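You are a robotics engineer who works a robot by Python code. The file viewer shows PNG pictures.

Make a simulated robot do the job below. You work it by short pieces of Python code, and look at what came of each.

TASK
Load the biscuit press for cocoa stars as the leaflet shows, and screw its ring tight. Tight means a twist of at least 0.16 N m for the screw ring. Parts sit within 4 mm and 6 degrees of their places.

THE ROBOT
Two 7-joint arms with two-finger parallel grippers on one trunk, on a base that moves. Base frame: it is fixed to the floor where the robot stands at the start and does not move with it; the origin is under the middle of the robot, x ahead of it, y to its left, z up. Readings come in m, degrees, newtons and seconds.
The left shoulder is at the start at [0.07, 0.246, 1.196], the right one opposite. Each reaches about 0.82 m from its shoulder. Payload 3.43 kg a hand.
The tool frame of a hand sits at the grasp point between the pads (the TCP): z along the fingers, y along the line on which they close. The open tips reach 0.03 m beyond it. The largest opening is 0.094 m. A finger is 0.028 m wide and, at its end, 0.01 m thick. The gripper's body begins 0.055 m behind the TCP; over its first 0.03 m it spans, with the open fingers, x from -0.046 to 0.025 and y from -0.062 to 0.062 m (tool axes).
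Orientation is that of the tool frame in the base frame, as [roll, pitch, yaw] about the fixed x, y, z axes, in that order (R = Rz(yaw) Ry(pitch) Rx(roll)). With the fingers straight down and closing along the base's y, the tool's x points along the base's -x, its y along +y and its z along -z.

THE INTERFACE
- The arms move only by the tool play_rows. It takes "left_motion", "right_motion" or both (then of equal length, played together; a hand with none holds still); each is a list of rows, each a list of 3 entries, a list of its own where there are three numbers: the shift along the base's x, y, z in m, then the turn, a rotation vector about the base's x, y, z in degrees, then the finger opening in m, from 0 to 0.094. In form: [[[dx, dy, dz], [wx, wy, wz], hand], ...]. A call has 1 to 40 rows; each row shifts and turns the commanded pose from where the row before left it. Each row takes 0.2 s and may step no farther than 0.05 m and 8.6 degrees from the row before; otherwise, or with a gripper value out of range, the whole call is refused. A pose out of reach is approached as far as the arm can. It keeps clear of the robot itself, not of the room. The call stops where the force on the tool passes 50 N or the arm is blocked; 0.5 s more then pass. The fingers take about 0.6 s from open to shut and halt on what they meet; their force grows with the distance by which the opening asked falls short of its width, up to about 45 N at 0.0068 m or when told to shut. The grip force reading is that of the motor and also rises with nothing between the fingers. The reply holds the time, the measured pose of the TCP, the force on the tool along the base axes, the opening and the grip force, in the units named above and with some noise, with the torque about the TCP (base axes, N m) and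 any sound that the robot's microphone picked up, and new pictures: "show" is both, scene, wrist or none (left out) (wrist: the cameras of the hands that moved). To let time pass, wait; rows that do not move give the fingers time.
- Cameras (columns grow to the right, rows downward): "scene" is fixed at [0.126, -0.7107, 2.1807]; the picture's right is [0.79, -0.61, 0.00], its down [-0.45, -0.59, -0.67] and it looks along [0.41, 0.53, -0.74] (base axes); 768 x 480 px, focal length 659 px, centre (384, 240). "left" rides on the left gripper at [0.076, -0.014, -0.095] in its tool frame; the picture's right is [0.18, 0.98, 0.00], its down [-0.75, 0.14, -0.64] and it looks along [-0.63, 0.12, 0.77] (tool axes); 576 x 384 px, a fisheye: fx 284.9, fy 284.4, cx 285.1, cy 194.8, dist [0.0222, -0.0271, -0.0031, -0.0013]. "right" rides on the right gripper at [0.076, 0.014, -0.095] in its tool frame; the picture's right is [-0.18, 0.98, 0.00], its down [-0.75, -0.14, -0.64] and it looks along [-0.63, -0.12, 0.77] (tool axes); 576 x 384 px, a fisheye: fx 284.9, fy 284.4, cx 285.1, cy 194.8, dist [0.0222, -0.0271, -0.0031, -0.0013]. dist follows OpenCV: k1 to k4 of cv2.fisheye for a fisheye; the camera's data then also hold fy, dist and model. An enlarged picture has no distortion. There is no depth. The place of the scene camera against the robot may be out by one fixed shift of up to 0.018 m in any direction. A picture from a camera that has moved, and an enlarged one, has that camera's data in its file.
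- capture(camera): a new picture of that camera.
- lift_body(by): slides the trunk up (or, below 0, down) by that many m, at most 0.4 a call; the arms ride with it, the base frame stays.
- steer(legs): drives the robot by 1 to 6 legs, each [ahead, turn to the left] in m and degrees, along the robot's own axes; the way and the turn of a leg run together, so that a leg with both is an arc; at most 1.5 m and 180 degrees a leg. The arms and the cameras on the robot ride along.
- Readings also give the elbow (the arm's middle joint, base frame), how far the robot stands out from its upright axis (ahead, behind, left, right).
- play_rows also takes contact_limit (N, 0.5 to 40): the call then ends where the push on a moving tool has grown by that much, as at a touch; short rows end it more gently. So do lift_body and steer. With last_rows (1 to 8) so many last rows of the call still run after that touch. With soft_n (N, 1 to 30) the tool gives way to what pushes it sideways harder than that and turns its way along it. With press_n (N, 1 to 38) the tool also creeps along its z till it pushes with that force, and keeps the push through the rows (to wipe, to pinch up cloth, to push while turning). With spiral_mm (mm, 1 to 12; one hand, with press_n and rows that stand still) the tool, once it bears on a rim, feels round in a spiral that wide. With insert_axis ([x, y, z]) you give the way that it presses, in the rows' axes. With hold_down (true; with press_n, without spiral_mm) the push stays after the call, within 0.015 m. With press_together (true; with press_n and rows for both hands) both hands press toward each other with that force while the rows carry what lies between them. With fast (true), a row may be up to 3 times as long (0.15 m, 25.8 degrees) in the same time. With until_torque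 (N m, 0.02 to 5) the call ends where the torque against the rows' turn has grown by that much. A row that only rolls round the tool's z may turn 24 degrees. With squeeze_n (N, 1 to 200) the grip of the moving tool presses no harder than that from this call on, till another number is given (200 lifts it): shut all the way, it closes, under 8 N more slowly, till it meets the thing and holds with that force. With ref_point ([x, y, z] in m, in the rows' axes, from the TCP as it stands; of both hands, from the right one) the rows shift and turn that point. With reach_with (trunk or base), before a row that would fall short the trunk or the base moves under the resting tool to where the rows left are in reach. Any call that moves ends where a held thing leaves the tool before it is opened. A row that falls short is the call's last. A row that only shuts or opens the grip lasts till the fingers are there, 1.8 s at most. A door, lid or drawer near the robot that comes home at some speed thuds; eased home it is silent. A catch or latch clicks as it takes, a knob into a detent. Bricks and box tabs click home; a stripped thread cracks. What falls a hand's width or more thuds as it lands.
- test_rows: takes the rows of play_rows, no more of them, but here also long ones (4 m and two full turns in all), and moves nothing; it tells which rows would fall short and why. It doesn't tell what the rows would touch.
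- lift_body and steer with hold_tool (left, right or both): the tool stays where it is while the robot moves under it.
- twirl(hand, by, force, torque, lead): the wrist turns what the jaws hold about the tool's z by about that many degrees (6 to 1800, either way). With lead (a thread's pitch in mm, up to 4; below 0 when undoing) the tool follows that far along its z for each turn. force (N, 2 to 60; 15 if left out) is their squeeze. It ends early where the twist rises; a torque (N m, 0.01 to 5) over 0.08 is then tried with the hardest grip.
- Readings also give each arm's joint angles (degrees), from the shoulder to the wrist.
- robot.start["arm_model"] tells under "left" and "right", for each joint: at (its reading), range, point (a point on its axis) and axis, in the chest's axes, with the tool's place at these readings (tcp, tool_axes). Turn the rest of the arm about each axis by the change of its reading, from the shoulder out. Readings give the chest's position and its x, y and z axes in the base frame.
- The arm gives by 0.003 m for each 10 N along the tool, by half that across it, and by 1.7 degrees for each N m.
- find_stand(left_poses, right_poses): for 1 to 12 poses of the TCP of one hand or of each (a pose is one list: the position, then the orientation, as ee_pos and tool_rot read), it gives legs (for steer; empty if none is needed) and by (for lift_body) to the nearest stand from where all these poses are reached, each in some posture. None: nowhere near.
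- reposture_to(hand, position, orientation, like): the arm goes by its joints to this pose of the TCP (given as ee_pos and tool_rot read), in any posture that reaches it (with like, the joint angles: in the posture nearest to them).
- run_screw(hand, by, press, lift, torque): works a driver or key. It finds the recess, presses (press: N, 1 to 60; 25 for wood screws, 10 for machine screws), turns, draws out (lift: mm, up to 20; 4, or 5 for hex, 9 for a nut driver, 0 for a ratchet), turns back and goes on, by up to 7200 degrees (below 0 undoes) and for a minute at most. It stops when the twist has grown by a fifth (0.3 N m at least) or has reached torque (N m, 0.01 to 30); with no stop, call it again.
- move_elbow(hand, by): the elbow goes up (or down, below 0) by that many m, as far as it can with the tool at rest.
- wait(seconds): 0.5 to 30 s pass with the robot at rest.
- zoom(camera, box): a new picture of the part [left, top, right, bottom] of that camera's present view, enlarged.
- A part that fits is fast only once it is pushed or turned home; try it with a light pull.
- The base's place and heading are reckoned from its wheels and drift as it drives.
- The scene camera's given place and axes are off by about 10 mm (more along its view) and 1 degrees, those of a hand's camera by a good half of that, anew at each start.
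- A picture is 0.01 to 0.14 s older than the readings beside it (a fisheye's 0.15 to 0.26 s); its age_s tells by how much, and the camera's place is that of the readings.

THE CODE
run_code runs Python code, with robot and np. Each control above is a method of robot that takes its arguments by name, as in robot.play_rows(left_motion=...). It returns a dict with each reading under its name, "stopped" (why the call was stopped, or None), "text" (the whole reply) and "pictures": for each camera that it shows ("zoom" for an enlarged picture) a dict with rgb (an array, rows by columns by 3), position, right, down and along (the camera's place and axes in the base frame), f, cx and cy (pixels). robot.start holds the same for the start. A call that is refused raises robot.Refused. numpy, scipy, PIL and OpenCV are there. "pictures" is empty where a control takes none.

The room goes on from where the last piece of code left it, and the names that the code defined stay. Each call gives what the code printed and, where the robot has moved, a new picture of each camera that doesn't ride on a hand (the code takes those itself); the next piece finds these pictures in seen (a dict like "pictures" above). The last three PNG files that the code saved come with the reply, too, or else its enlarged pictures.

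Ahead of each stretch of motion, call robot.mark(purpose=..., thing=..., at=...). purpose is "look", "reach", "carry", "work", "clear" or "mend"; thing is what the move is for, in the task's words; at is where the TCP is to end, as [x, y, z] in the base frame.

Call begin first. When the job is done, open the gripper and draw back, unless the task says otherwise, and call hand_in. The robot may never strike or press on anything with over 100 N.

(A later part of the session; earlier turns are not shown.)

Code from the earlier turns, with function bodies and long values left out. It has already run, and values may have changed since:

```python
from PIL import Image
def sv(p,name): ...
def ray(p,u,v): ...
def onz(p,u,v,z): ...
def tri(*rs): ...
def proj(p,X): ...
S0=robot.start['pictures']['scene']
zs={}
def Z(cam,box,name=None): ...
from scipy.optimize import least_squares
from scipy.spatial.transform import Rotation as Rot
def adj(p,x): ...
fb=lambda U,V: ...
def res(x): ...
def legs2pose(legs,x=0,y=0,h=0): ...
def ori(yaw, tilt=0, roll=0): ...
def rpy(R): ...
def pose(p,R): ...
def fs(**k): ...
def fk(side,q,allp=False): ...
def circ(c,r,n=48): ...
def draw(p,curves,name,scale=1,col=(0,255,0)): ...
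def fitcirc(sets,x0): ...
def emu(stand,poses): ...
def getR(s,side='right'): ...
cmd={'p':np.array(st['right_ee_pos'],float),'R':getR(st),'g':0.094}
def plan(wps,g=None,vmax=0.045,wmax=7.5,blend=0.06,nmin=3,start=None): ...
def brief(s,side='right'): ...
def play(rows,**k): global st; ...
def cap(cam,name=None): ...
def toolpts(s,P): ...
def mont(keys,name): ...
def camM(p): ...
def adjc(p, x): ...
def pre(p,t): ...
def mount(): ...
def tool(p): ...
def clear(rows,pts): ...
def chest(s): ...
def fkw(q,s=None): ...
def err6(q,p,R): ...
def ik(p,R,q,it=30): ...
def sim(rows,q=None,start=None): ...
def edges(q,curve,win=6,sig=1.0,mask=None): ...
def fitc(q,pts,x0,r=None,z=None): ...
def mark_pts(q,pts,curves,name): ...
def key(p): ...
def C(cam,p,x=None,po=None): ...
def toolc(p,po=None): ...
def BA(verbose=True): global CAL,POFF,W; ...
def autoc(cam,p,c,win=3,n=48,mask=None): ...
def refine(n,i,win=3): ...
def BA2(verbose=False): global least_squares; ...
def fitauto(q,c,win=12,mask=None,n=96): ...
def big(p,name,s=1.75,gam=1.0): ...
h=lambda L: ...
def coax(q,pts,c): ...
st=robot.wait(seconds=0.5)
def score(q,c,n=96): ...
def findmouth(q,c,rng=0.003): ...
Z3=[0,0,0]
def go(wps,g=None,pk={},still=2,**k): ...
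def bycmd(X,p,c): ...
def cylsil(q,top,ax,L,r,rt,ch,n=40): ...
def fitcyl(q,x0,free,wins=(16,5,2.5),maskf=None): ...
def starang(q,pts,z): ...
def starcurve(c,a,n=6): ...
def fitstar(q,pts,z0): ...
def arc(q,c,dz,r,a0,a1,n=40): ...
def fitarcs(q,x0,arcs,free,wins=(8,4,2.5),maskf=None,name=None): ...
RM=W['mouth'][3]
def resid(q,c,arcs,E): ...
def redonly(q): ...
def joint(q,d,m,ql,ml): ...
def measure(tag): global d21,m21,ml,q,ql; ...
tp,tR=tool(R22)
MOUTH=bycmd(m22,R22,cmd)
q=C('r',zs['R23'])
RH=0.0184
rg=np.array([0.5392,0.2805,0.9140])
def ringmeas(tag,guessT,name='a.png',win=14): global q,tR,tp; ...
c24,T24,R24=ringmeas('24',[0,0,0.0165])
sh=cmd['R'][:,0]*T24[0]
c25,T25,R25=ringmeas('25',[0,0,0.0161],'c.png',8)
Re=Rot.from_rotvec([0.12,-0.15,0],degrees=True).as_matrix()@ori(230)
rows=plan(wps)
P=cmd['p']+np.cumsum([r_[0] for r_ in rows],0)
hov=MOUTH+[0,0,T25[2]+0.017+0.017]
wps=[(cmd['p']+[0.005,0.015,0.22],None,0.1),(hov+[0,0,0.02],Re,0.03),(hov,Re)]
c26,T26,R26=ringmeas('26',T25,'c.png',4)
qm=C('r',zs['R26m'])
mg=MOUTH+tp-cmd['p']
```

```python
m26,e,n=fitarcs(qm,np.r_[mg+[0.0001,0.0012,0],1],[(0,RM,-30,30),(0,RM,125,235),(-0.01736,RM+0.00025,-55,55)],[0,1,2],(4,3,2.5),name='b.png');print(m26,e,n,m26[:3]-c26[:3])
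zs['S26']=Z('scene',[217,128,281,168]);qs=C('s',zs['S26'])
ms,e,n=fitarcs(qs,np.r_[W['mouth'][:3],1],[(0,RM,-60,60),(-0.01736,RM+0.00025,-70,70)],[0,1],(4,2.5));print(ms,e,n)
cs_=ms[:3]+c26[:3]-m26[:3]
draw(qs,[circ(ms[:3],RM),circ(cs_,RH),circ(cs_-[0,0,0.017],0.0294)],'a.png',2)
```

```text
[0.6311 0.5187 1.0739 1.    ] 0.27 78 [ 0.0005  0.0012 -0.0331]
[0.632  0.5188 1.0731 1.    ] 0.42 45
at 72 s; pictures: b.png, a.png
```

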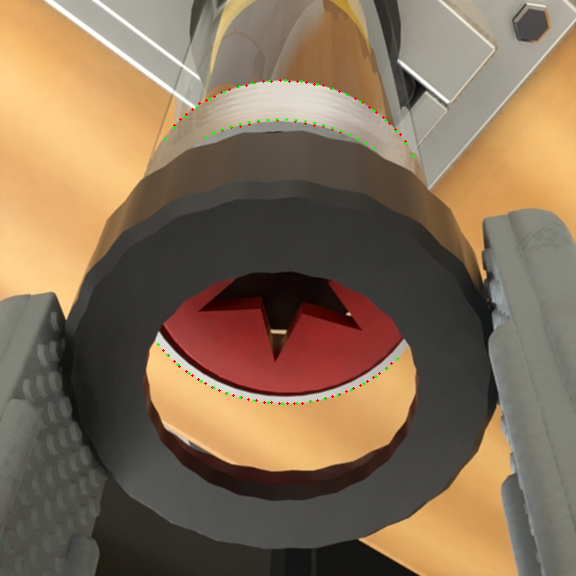

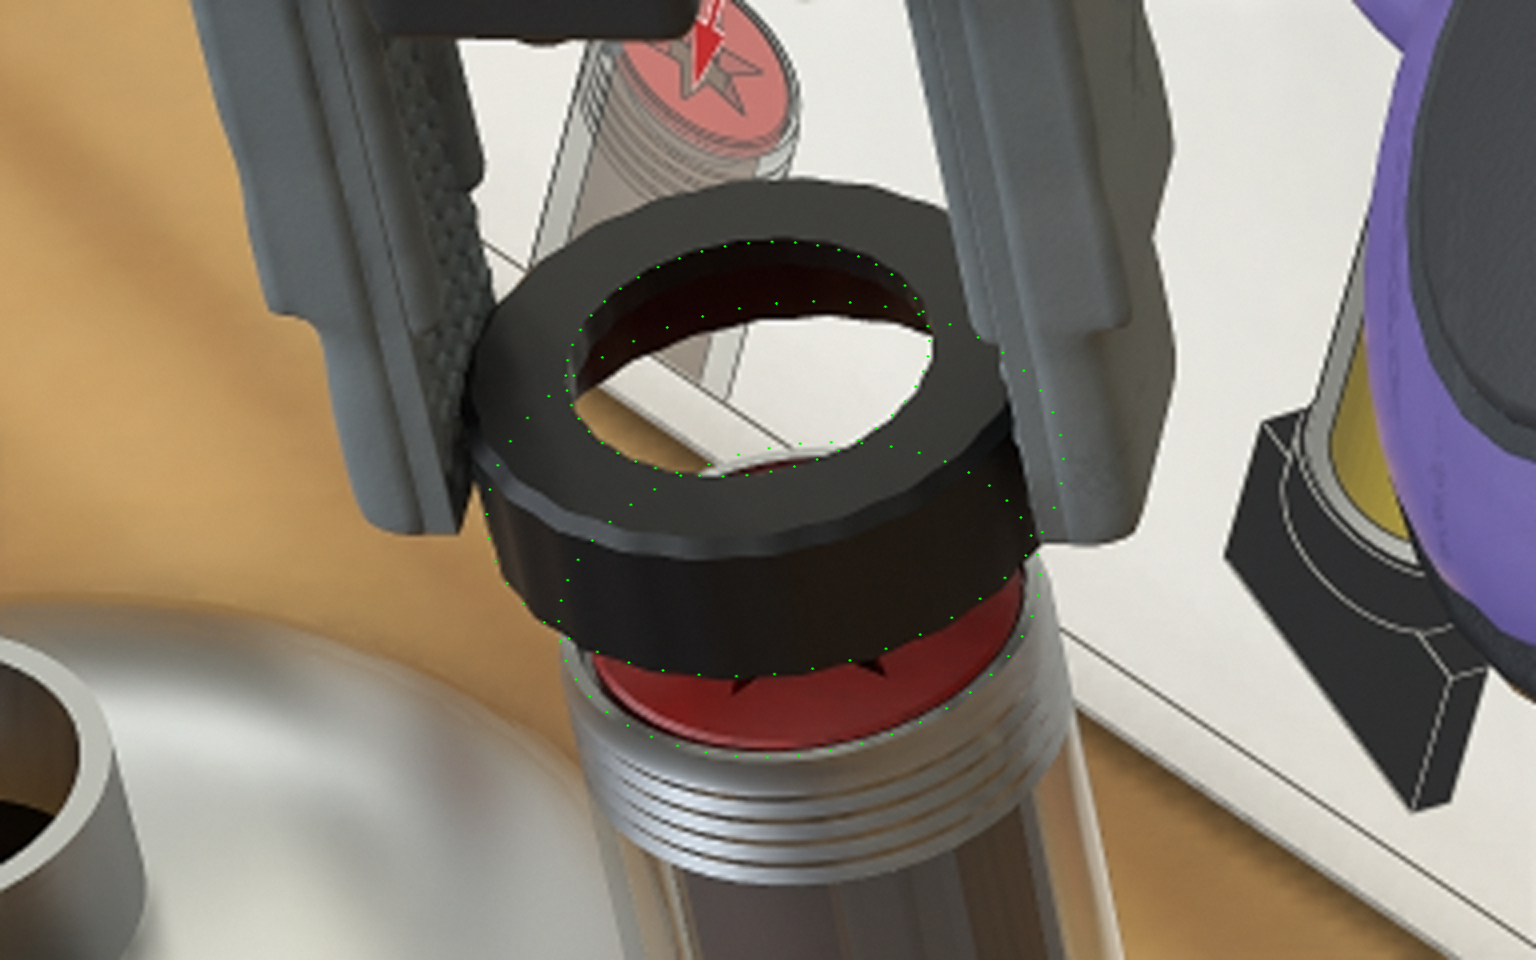

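```python
rows=[[[0.0003,0.0006,-0.005],[-0.025,0.165,0],0.0]]*2+[[[0,0,-0.004],Z3,0.0]]+[[[0,0,-0.0015],Z3,0.0]]*9
robot.mark(purpose='carry',thing='screw ring',at=list(map(float,cmd['p']+[0.0006,0.0012,-0.023])))
play(rows,contact_limit=3)
def look(tag):
    zs['S'+tag]=Z('scene',[219,133,283,173],'a.png');zs['R'+tag]=Z('right',[200,80,355,225],'b.png');zs['L'+tag]=Z('left',[0,100,50,165],'c.png')
look('27');print(st['text'])
```

```text
t 74.8 stop stopped in row 10 (right hand): the force on the tool changed by as much as was asked; the commanded pose now lies on the row's line, as far along as the tool got 
 pos [0.6351, 0.5172, 1.101] rot [-179.7, 0.1, 50.0] F [0.0, -0.7, -0.4] M [-0.03, 0.01, 0.05] gap 0.0582 17.7 
 q [123.5, 9.6, 48.2, 64.3, -15.9, -93.5, -112.6] elbow [0.6113, 0.1862, 1.3411] chest [0.1976, 0.098, 1.1959]
  right joints allow a turn about the tool's z of [220.0, -110.0]
  stopped in row 10 (right hand) the force on the tool changed by as much as was asked; the commanded pose now lies on the row's line, as far along as the tool got
 cmd [0.6351 0.5172 1.101 ] err mm [0. 0. 0.] deg [0. 0. 0.]
time_s: 74.8
left_ee_pos: [0.2905, 0.677, 1.2181]
left_tool_rot: [180.0, 0.0, -127.7]
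left_contact_force: [0.5, -0.8, -0.1]
left_moment: [0.02, -0.03, 0.01]
left_finger_gap: 0.094
left_finger_force: 0.1
left_joint angles: [162.0, 15.2, 8.9, 86.9, 10.0, -92.5, 35.5]
left_elbow: [0.0602, 0.4376, 1.4539]
right_ee_pos: [0.6351, 0.5172, 1.101]
right_tool_rot: [-179.7, 0.1, 50.0]
right_contact_force: [0.0, -0.7, -0.4]
right_moment: [-0.03, 0.01, 0.05]
right_finger_gap: 0.0582
right_finger_force: 17.7
right_joint angles: [123.5, 9.6, 48.2, 64.3, -15.9, -93.5, -112.6]
right_elbow: [0.6113, 0.1862, 1.3411]
right joints allow a turn about the tool's z of: [220.0, -110.0]
trunk travel left (down, up): [-0.775, 0.065]
robot x, y, heading: [0.1951, 0.0972, 52.4]
stands out: [0.703, 0.272, 0.379, 0.352]
chest position: [0.1976, 0.098, 1.1959]
chest axes: [[0.6097, 0.7927, -0.0001], [-0.7927, 0.6097, 0.0], [0.0001, 0.0, 1.0]]
stopped in row 10 (right hand): the force on the tool changed by as much as was asked; the commanded pose now lies on the row's line, as far along as the tool got
at 75 s; pictures: scene, a.png, b.png, c.png
```

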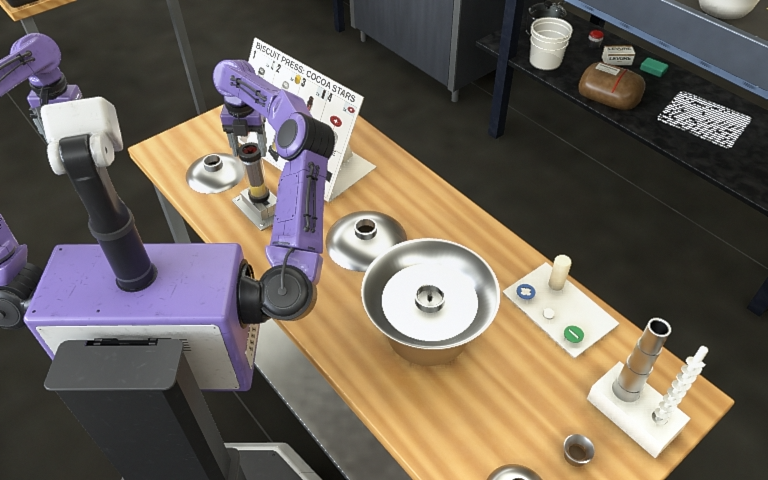

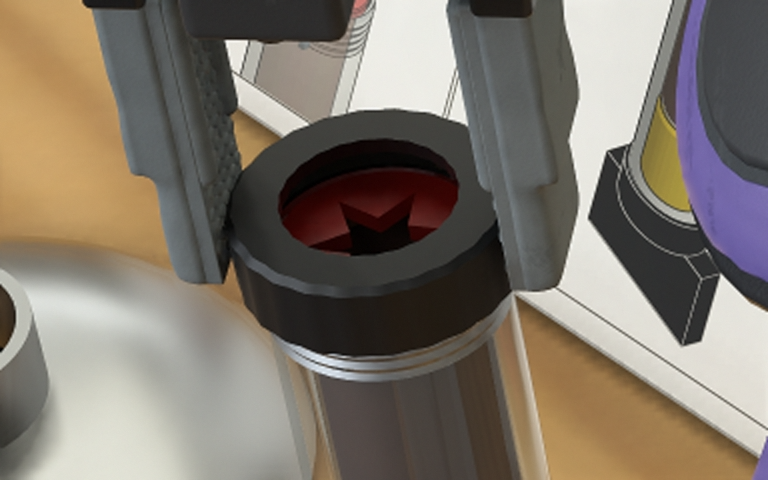

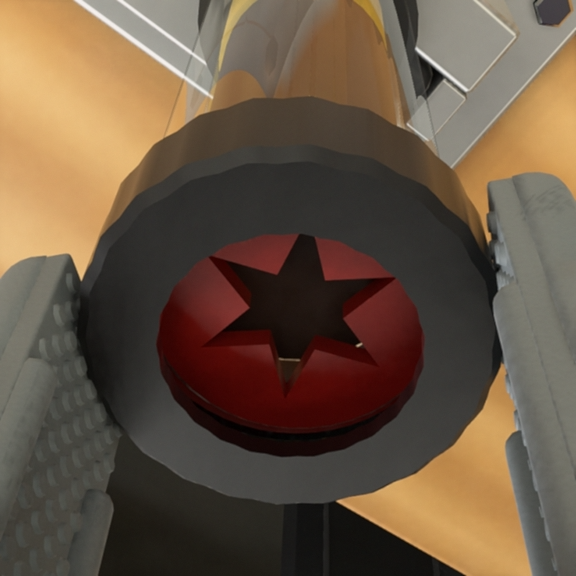

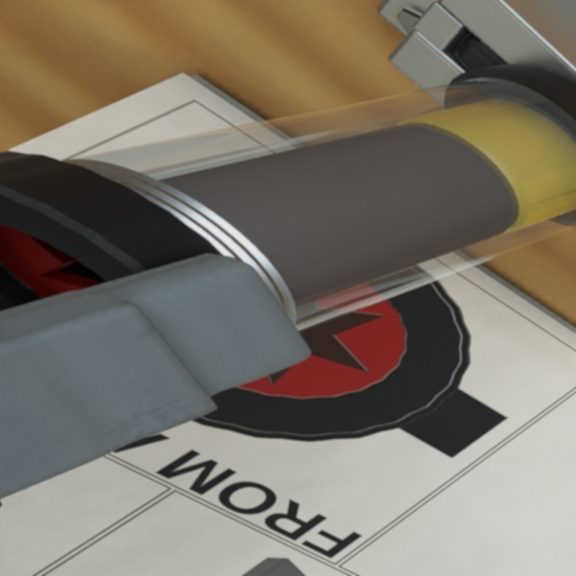

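```python
def ringstate(tag,zg):
    q=C('r',zs['R'+tag]);tp,tR=tool(zs['R'+tag])
    c,e,pts=fitauto(q,np.r_[tp+tR@[0,0,zg],RH],6)
    # with tilt
    def f(x):
        n=np.array([x[3],x[4],1.]);r=[]
        for u,v in pts:
            o,d=ray(q,u,v);P=o+d*((x[:3]-o)@n)/(d@n);r.append((np.linalg.norm(P-x[:3])-RH)*1e4)
        return r
    s=least_squares(f,np.r_[c[:3],0,0],loss='cauchy',x_scale=0.001)
    print('ring',c,e,'in tool',tR.T@(c[:3]-tp),'tilt',np.degrees(s.x[3:]));return q,c
q,c27=ringstate('27',0.0159)
qs=C('s',zs['S27']);ms2,e,n=fitarcs(qs,ms,[(-0.01736,RM+0.00025,-50,50)],[0,1],(6,4,2.5));print(ms,ms2,e,n)
rs,e,n=fitarcs(qs,np.r_[ms[:2],1.0731+0.0114,1],[(0,RH,-175,175),(-0.017,0.0294,-60,50)],[0,1],(9,5,2.5),name='a.png');print(rs,e,n)
print(fitstar(q,[(208,256),(396,277),(380,366),(285,396),(200,347),(304,222)],1.074))
```

```text
ring [0.6326 0.5186 1.0845 0.0184] 0.07444612392345021 in tool [0.0003 0.0001 0.0154] tilt [0.2156 0.075 ]
[0.632  0.5188 1.0731 1.    ] [0.6324 0.519  1.0731 1.    ] 0.24 30
[0.6322 0.5184 1.0845 1.    ] 0.36 121
(array([0.6311, 0.5169, 1.0703]), np.float64(32.732877772380746), array([0.0158, 0.0161, 0.0162, 0.0156, 0.0161, 0.0152]))
at 75 s; pictures: a.png
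```

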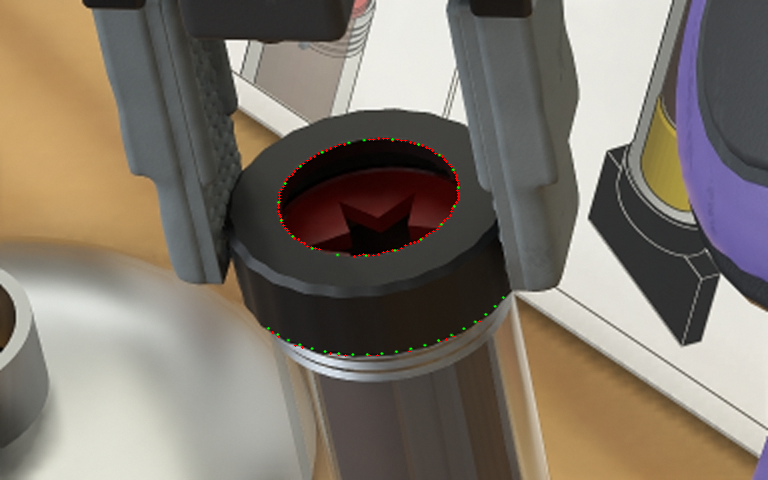

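```python
robot.mark(purpose='work',thing='screw ring',at=[0.634,0.518,1.094])
st=robot.twirl(hand='right',by=400,force=20,torque=0.24,lead=3)
brief(st);print(st['text'][-400:])
cmd['p']=np.array(st['right_ee_pos']);cmd['R']=getR(st);cmd['g']=st['right_finger_gap']
look('28')
qs=C('s',zs['S28']);print(fitarcs(qs,rs-[0,0,0.003,0],[(0,RH,-175,175),(-0.017,0.0294,-60,50)],[2],(9,5,2.5)))
```

```text
t 94.8 stop None 
 pos [0.6326, 0.518, 1.0972] rot [-179.7, -0.2, 10.8] F [-1.4, 0.4, 0.0] M [0.03, 0.02, 0.02] gap 0.0731 0.0 
 q [118.4, 13.6, 58.3, 65.3, -24.9, -98.0, -67.1] elbow [0.6296, 0.1847, 1.3155] chest [0.1977, 0.0962, 1.195]
  left_mean force [-0.04, 0.02, 0.18]
  right_mean force [0.22, 0.05, -0.11]
  fingers rolled 400.0
  strokes 4
.0
right_joint angles: [118.4, 13.6, 58.3, 65.3, -24.9, -98.0, -67.1]
right_elbow: [0.6296, 0.1847, 1.3155]
trunk travel left (down, up): [-0.774, 0.066]
robot x, y, heading: [0.195, 0.0971, 52.4]
stands out: [0.669, 0.272, 0.38, 0.37]
chest position: [0.1977, 0.0962, 1.195]
chest axes: [[0.6095, 0.7928, -0.0001], [-0.7928, 0.6095, -0.0003], [-0.0002, 0.0003, 1.0]]
fingers rolled: 400.0
strokes: 4
(array([0.6322, 0.5184, 1.0811, 1.    ]), 0.76, 54)
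at 95 s; pictures: scene, a.png, b.png, c.png
```

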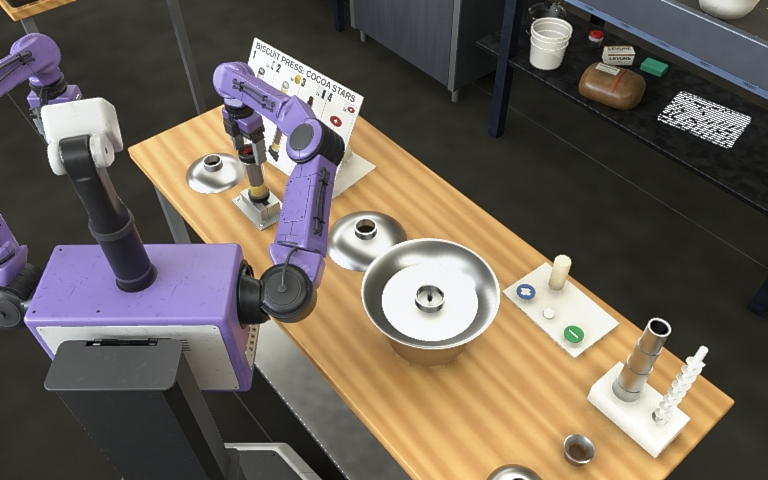

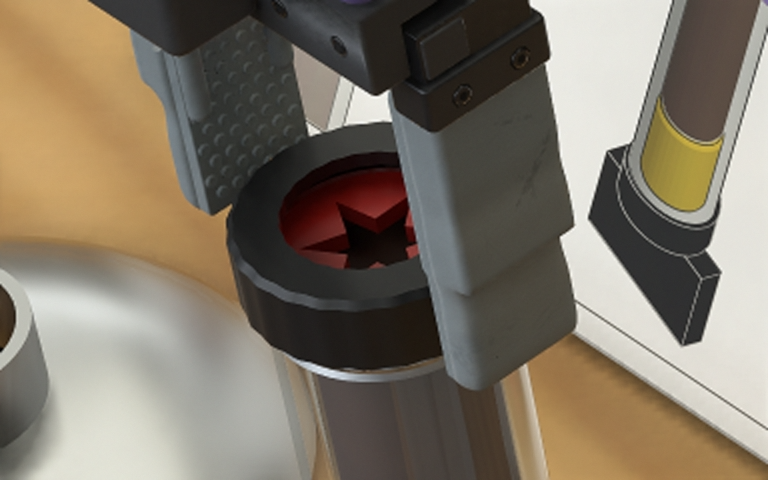

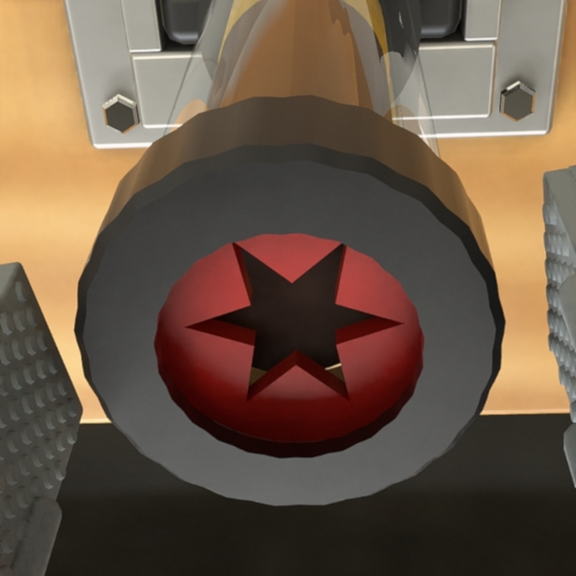

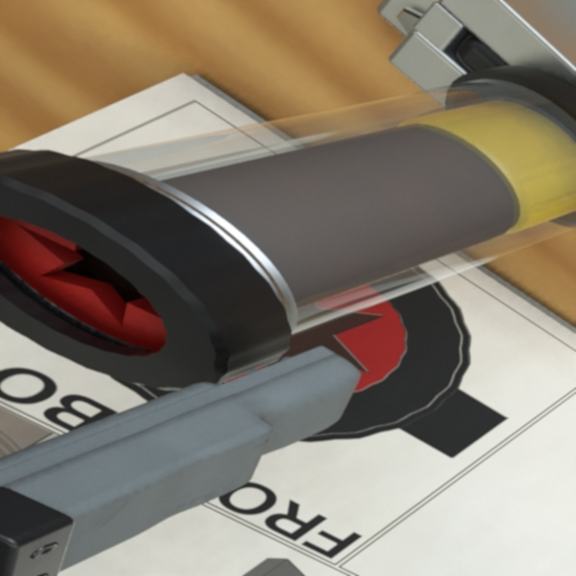

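```python
q,c28=ringstate('28',0.0155)
robot.mark(purpose='work',thing='screw ring',at=[0.633,0.518,1.093])
st=robot.twirl(hand='right',by=900,force=20,torque=0.24,lead=3)
brief(st);print(st['text'][-500:])
cmd['p']=np.array(st['right_ee_pos']);cmd['R']=getR(st);cmd['g']=st['right_finger_gap']
look('29')
qs=C('s',zs['S29']);print(fitarcs(qs,rs-[0,0,0.007,0],[(0,RH,-175,175),(-0.017,0.0294,-60,50)],[2],(9,5,2.5)))
```

```text
ring [0.6319 0.5183 1.0816 0.0184] 0.06939964508322419 in tool [0.0006 0.     0.0148] tilt [-0.1192  0.0185]
t 122.1 stop the twist at the wrist rose to the torque asked for 
 pos [0.6325, 0.5179, 1.0918] rot [-179.3, 0.3, -61.3] F [0.1, 0.5, 0.4] M [0.05, 0.03, -0.02] gap 0.073 0.0 
 q [122.8, 10.4, 49.3, 65.8, -19.0, -91.9, -0.5] elbow [0.6145, 0.1837, 1.3358] chest [0.198, 0.0961, 1.1946]
  left_mean force [0.05, 0.42, 0.31]
  right_mean force [-0.18, -0.26, -0.16]
  fingers rolled 483.0
  strokes 5
finger_gap: 0.073
right_finger_force: 0.0
right_joint angles: [122.8, 10.4, 49.3, 65.8, -19.0, -91.9, -0.5]
right_elbow: [0.6145, 0.1837, 1.3358]
trunk travel left (down, up): [-0.774, 0.066]
robot x, y, heading: [0.195, 0.0971, 52.4]
stands out: [0.654, 0.272, 0.379, 0.356]
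chest position: [0.198, 0.0961, 1.1946]
chest axes: [[0.6096, 0.7927, -0.0002], [-0.7927, 0.6096, -0.0001], [0.0001, 0.0002, 1.0]]
fingers rolled: 483.0
strokes: 5
stopped: the twist at the wrist rose to the torque asked for
(array([0.6322, 0.5184, 1.0772, 1.    ]), 0.57, 100)
at 122 s; pictures: scene, a.png, b.png, c.png
```

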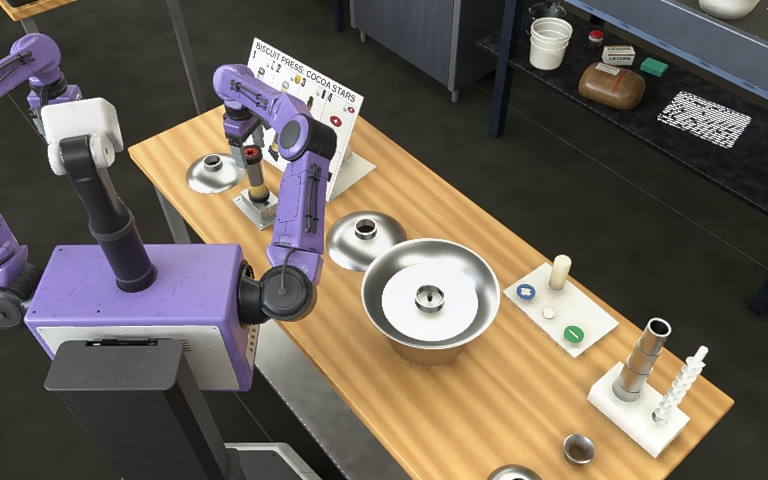

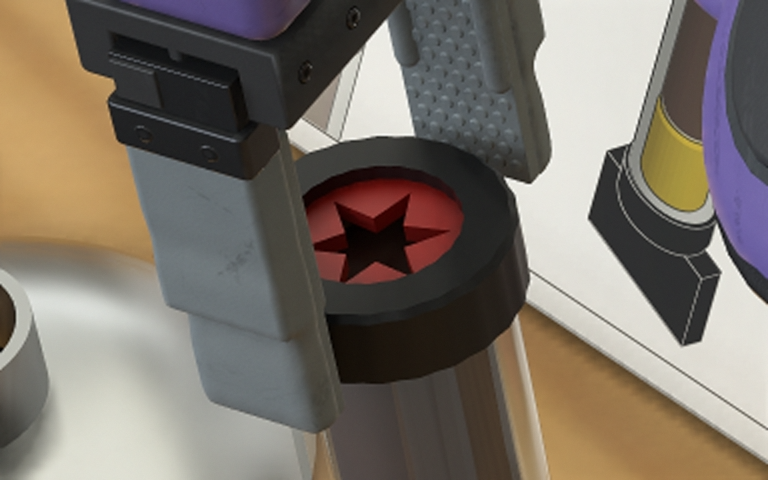

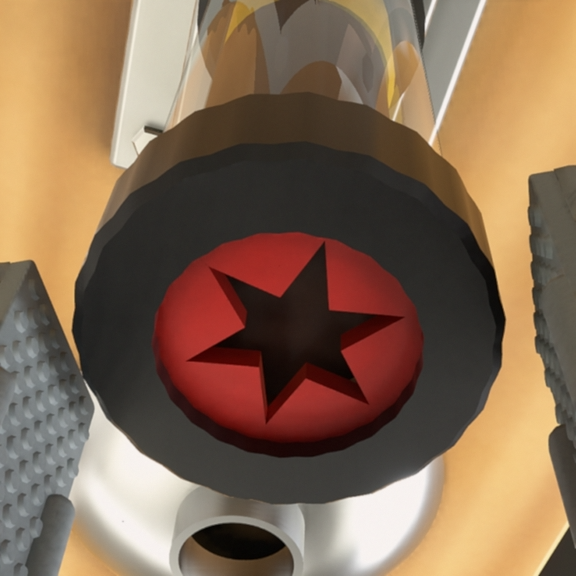

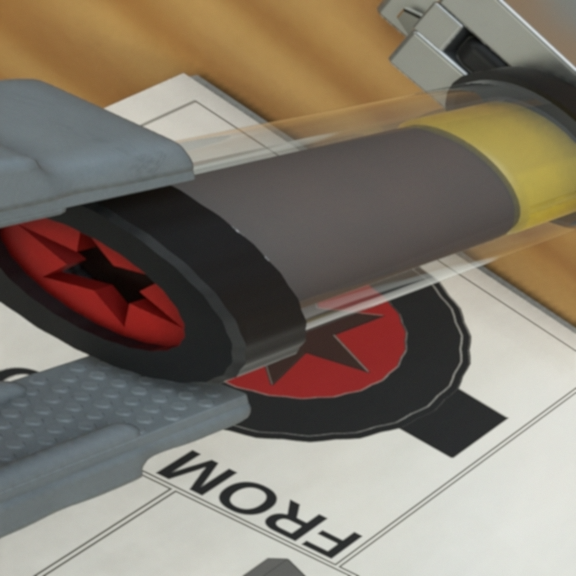

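```python
q,c29=ringstate('29',0.0145)
print(fitstar(q,[(208,266),(325,240),(406,317),(369,406),(267,423),(186,361)],1.074))
tg=np.array([0.66,0.38,1.21])
robot.mark(purpose='clear',thing='biscuit press',at=list(map(float,tg)))
go([(cmd['p']+[0,0,0.08],None,0.04),(tg,ori(110))],0.09,still=0)
look('30');zs['S30']=Z('scene',[190,135,334,230],'a.png');R30=cap('right','b.png')
Sf=cap('scene');df=np.abs(np.asarray(Sf['rgb']).astype(int)-np.asarray(S0['rgb']).astype(int)).sum(2)
Image.fromarray(np.clip(df*2,0,255).astype(np.uint8)).save('c.png')
```

```text
ring [0.6319 0.5175 1.0771 0.0184] 0.07363136093539724 in tool [ 0.0013 -0.      0.014 ] tilt [-0.0044  0.1684]
(array([0.6313, 0.5172, 1.0733]), np.float64(32.13891772333348), array([0.0159, 0.0159, 0.0159, 0.0159, 0.0156, 0.0158]))
t 124.3 stop None 
 pos [0.6595, 0.3795, 1.2109] rot [180.0, -0.1, -70.0] F [0.4, 0.3, 0.2] M [0.02, -0.01, 0.02] gap 0.0903 0.0 
 q [148.2, 30.8, 44.0, 89.7, -10.4, -103.6, 11.4] elbow [0.634, 0.044, 1.4041] chest [0.1979, 0.0961, 1.1949]
  right joints allow a turn about the tool's z of [210.0, -240.0]
 cmd [0.66 0.38 1.21] err mm [-0.5 -0.5  0.9] deg [-0.094  -0.0342  0.    ]
at 124 s; pictures: scene, a.png, b.png, c.png
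```

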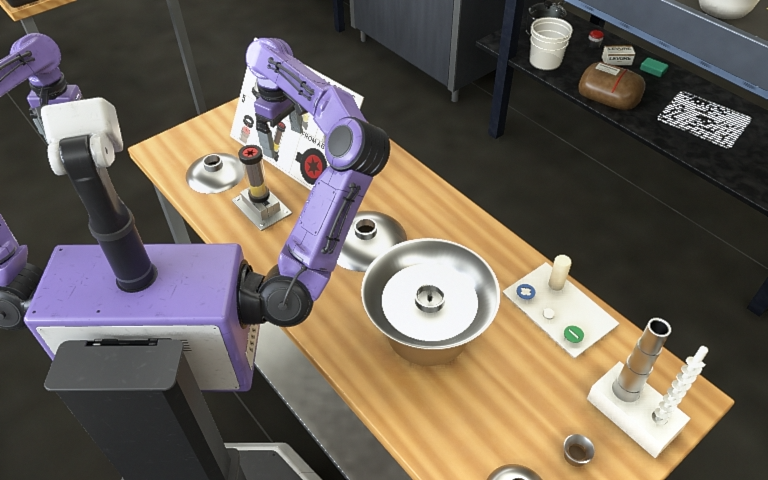

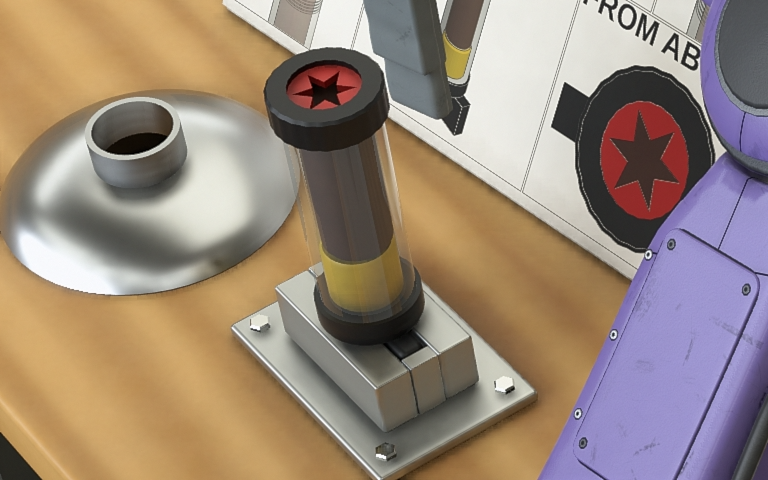

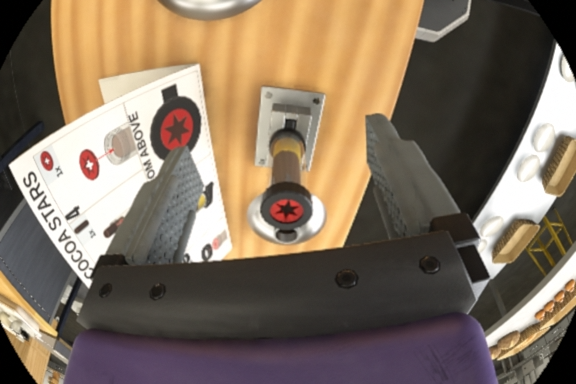

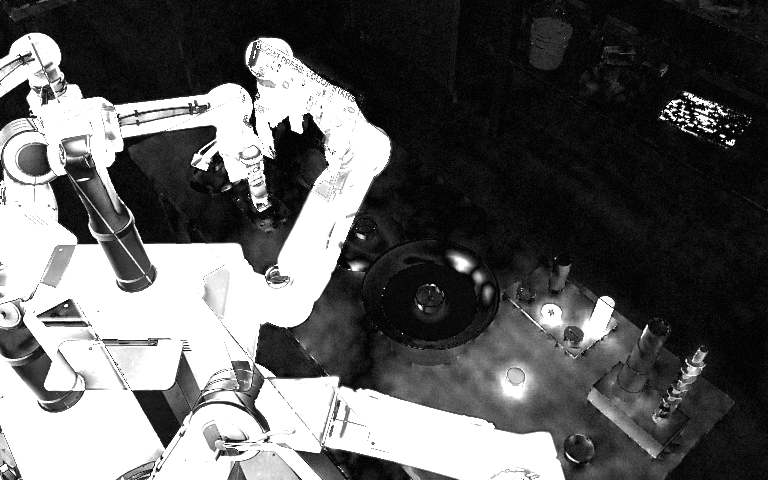

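Request:
hand_in()

```text
Handed in.
```

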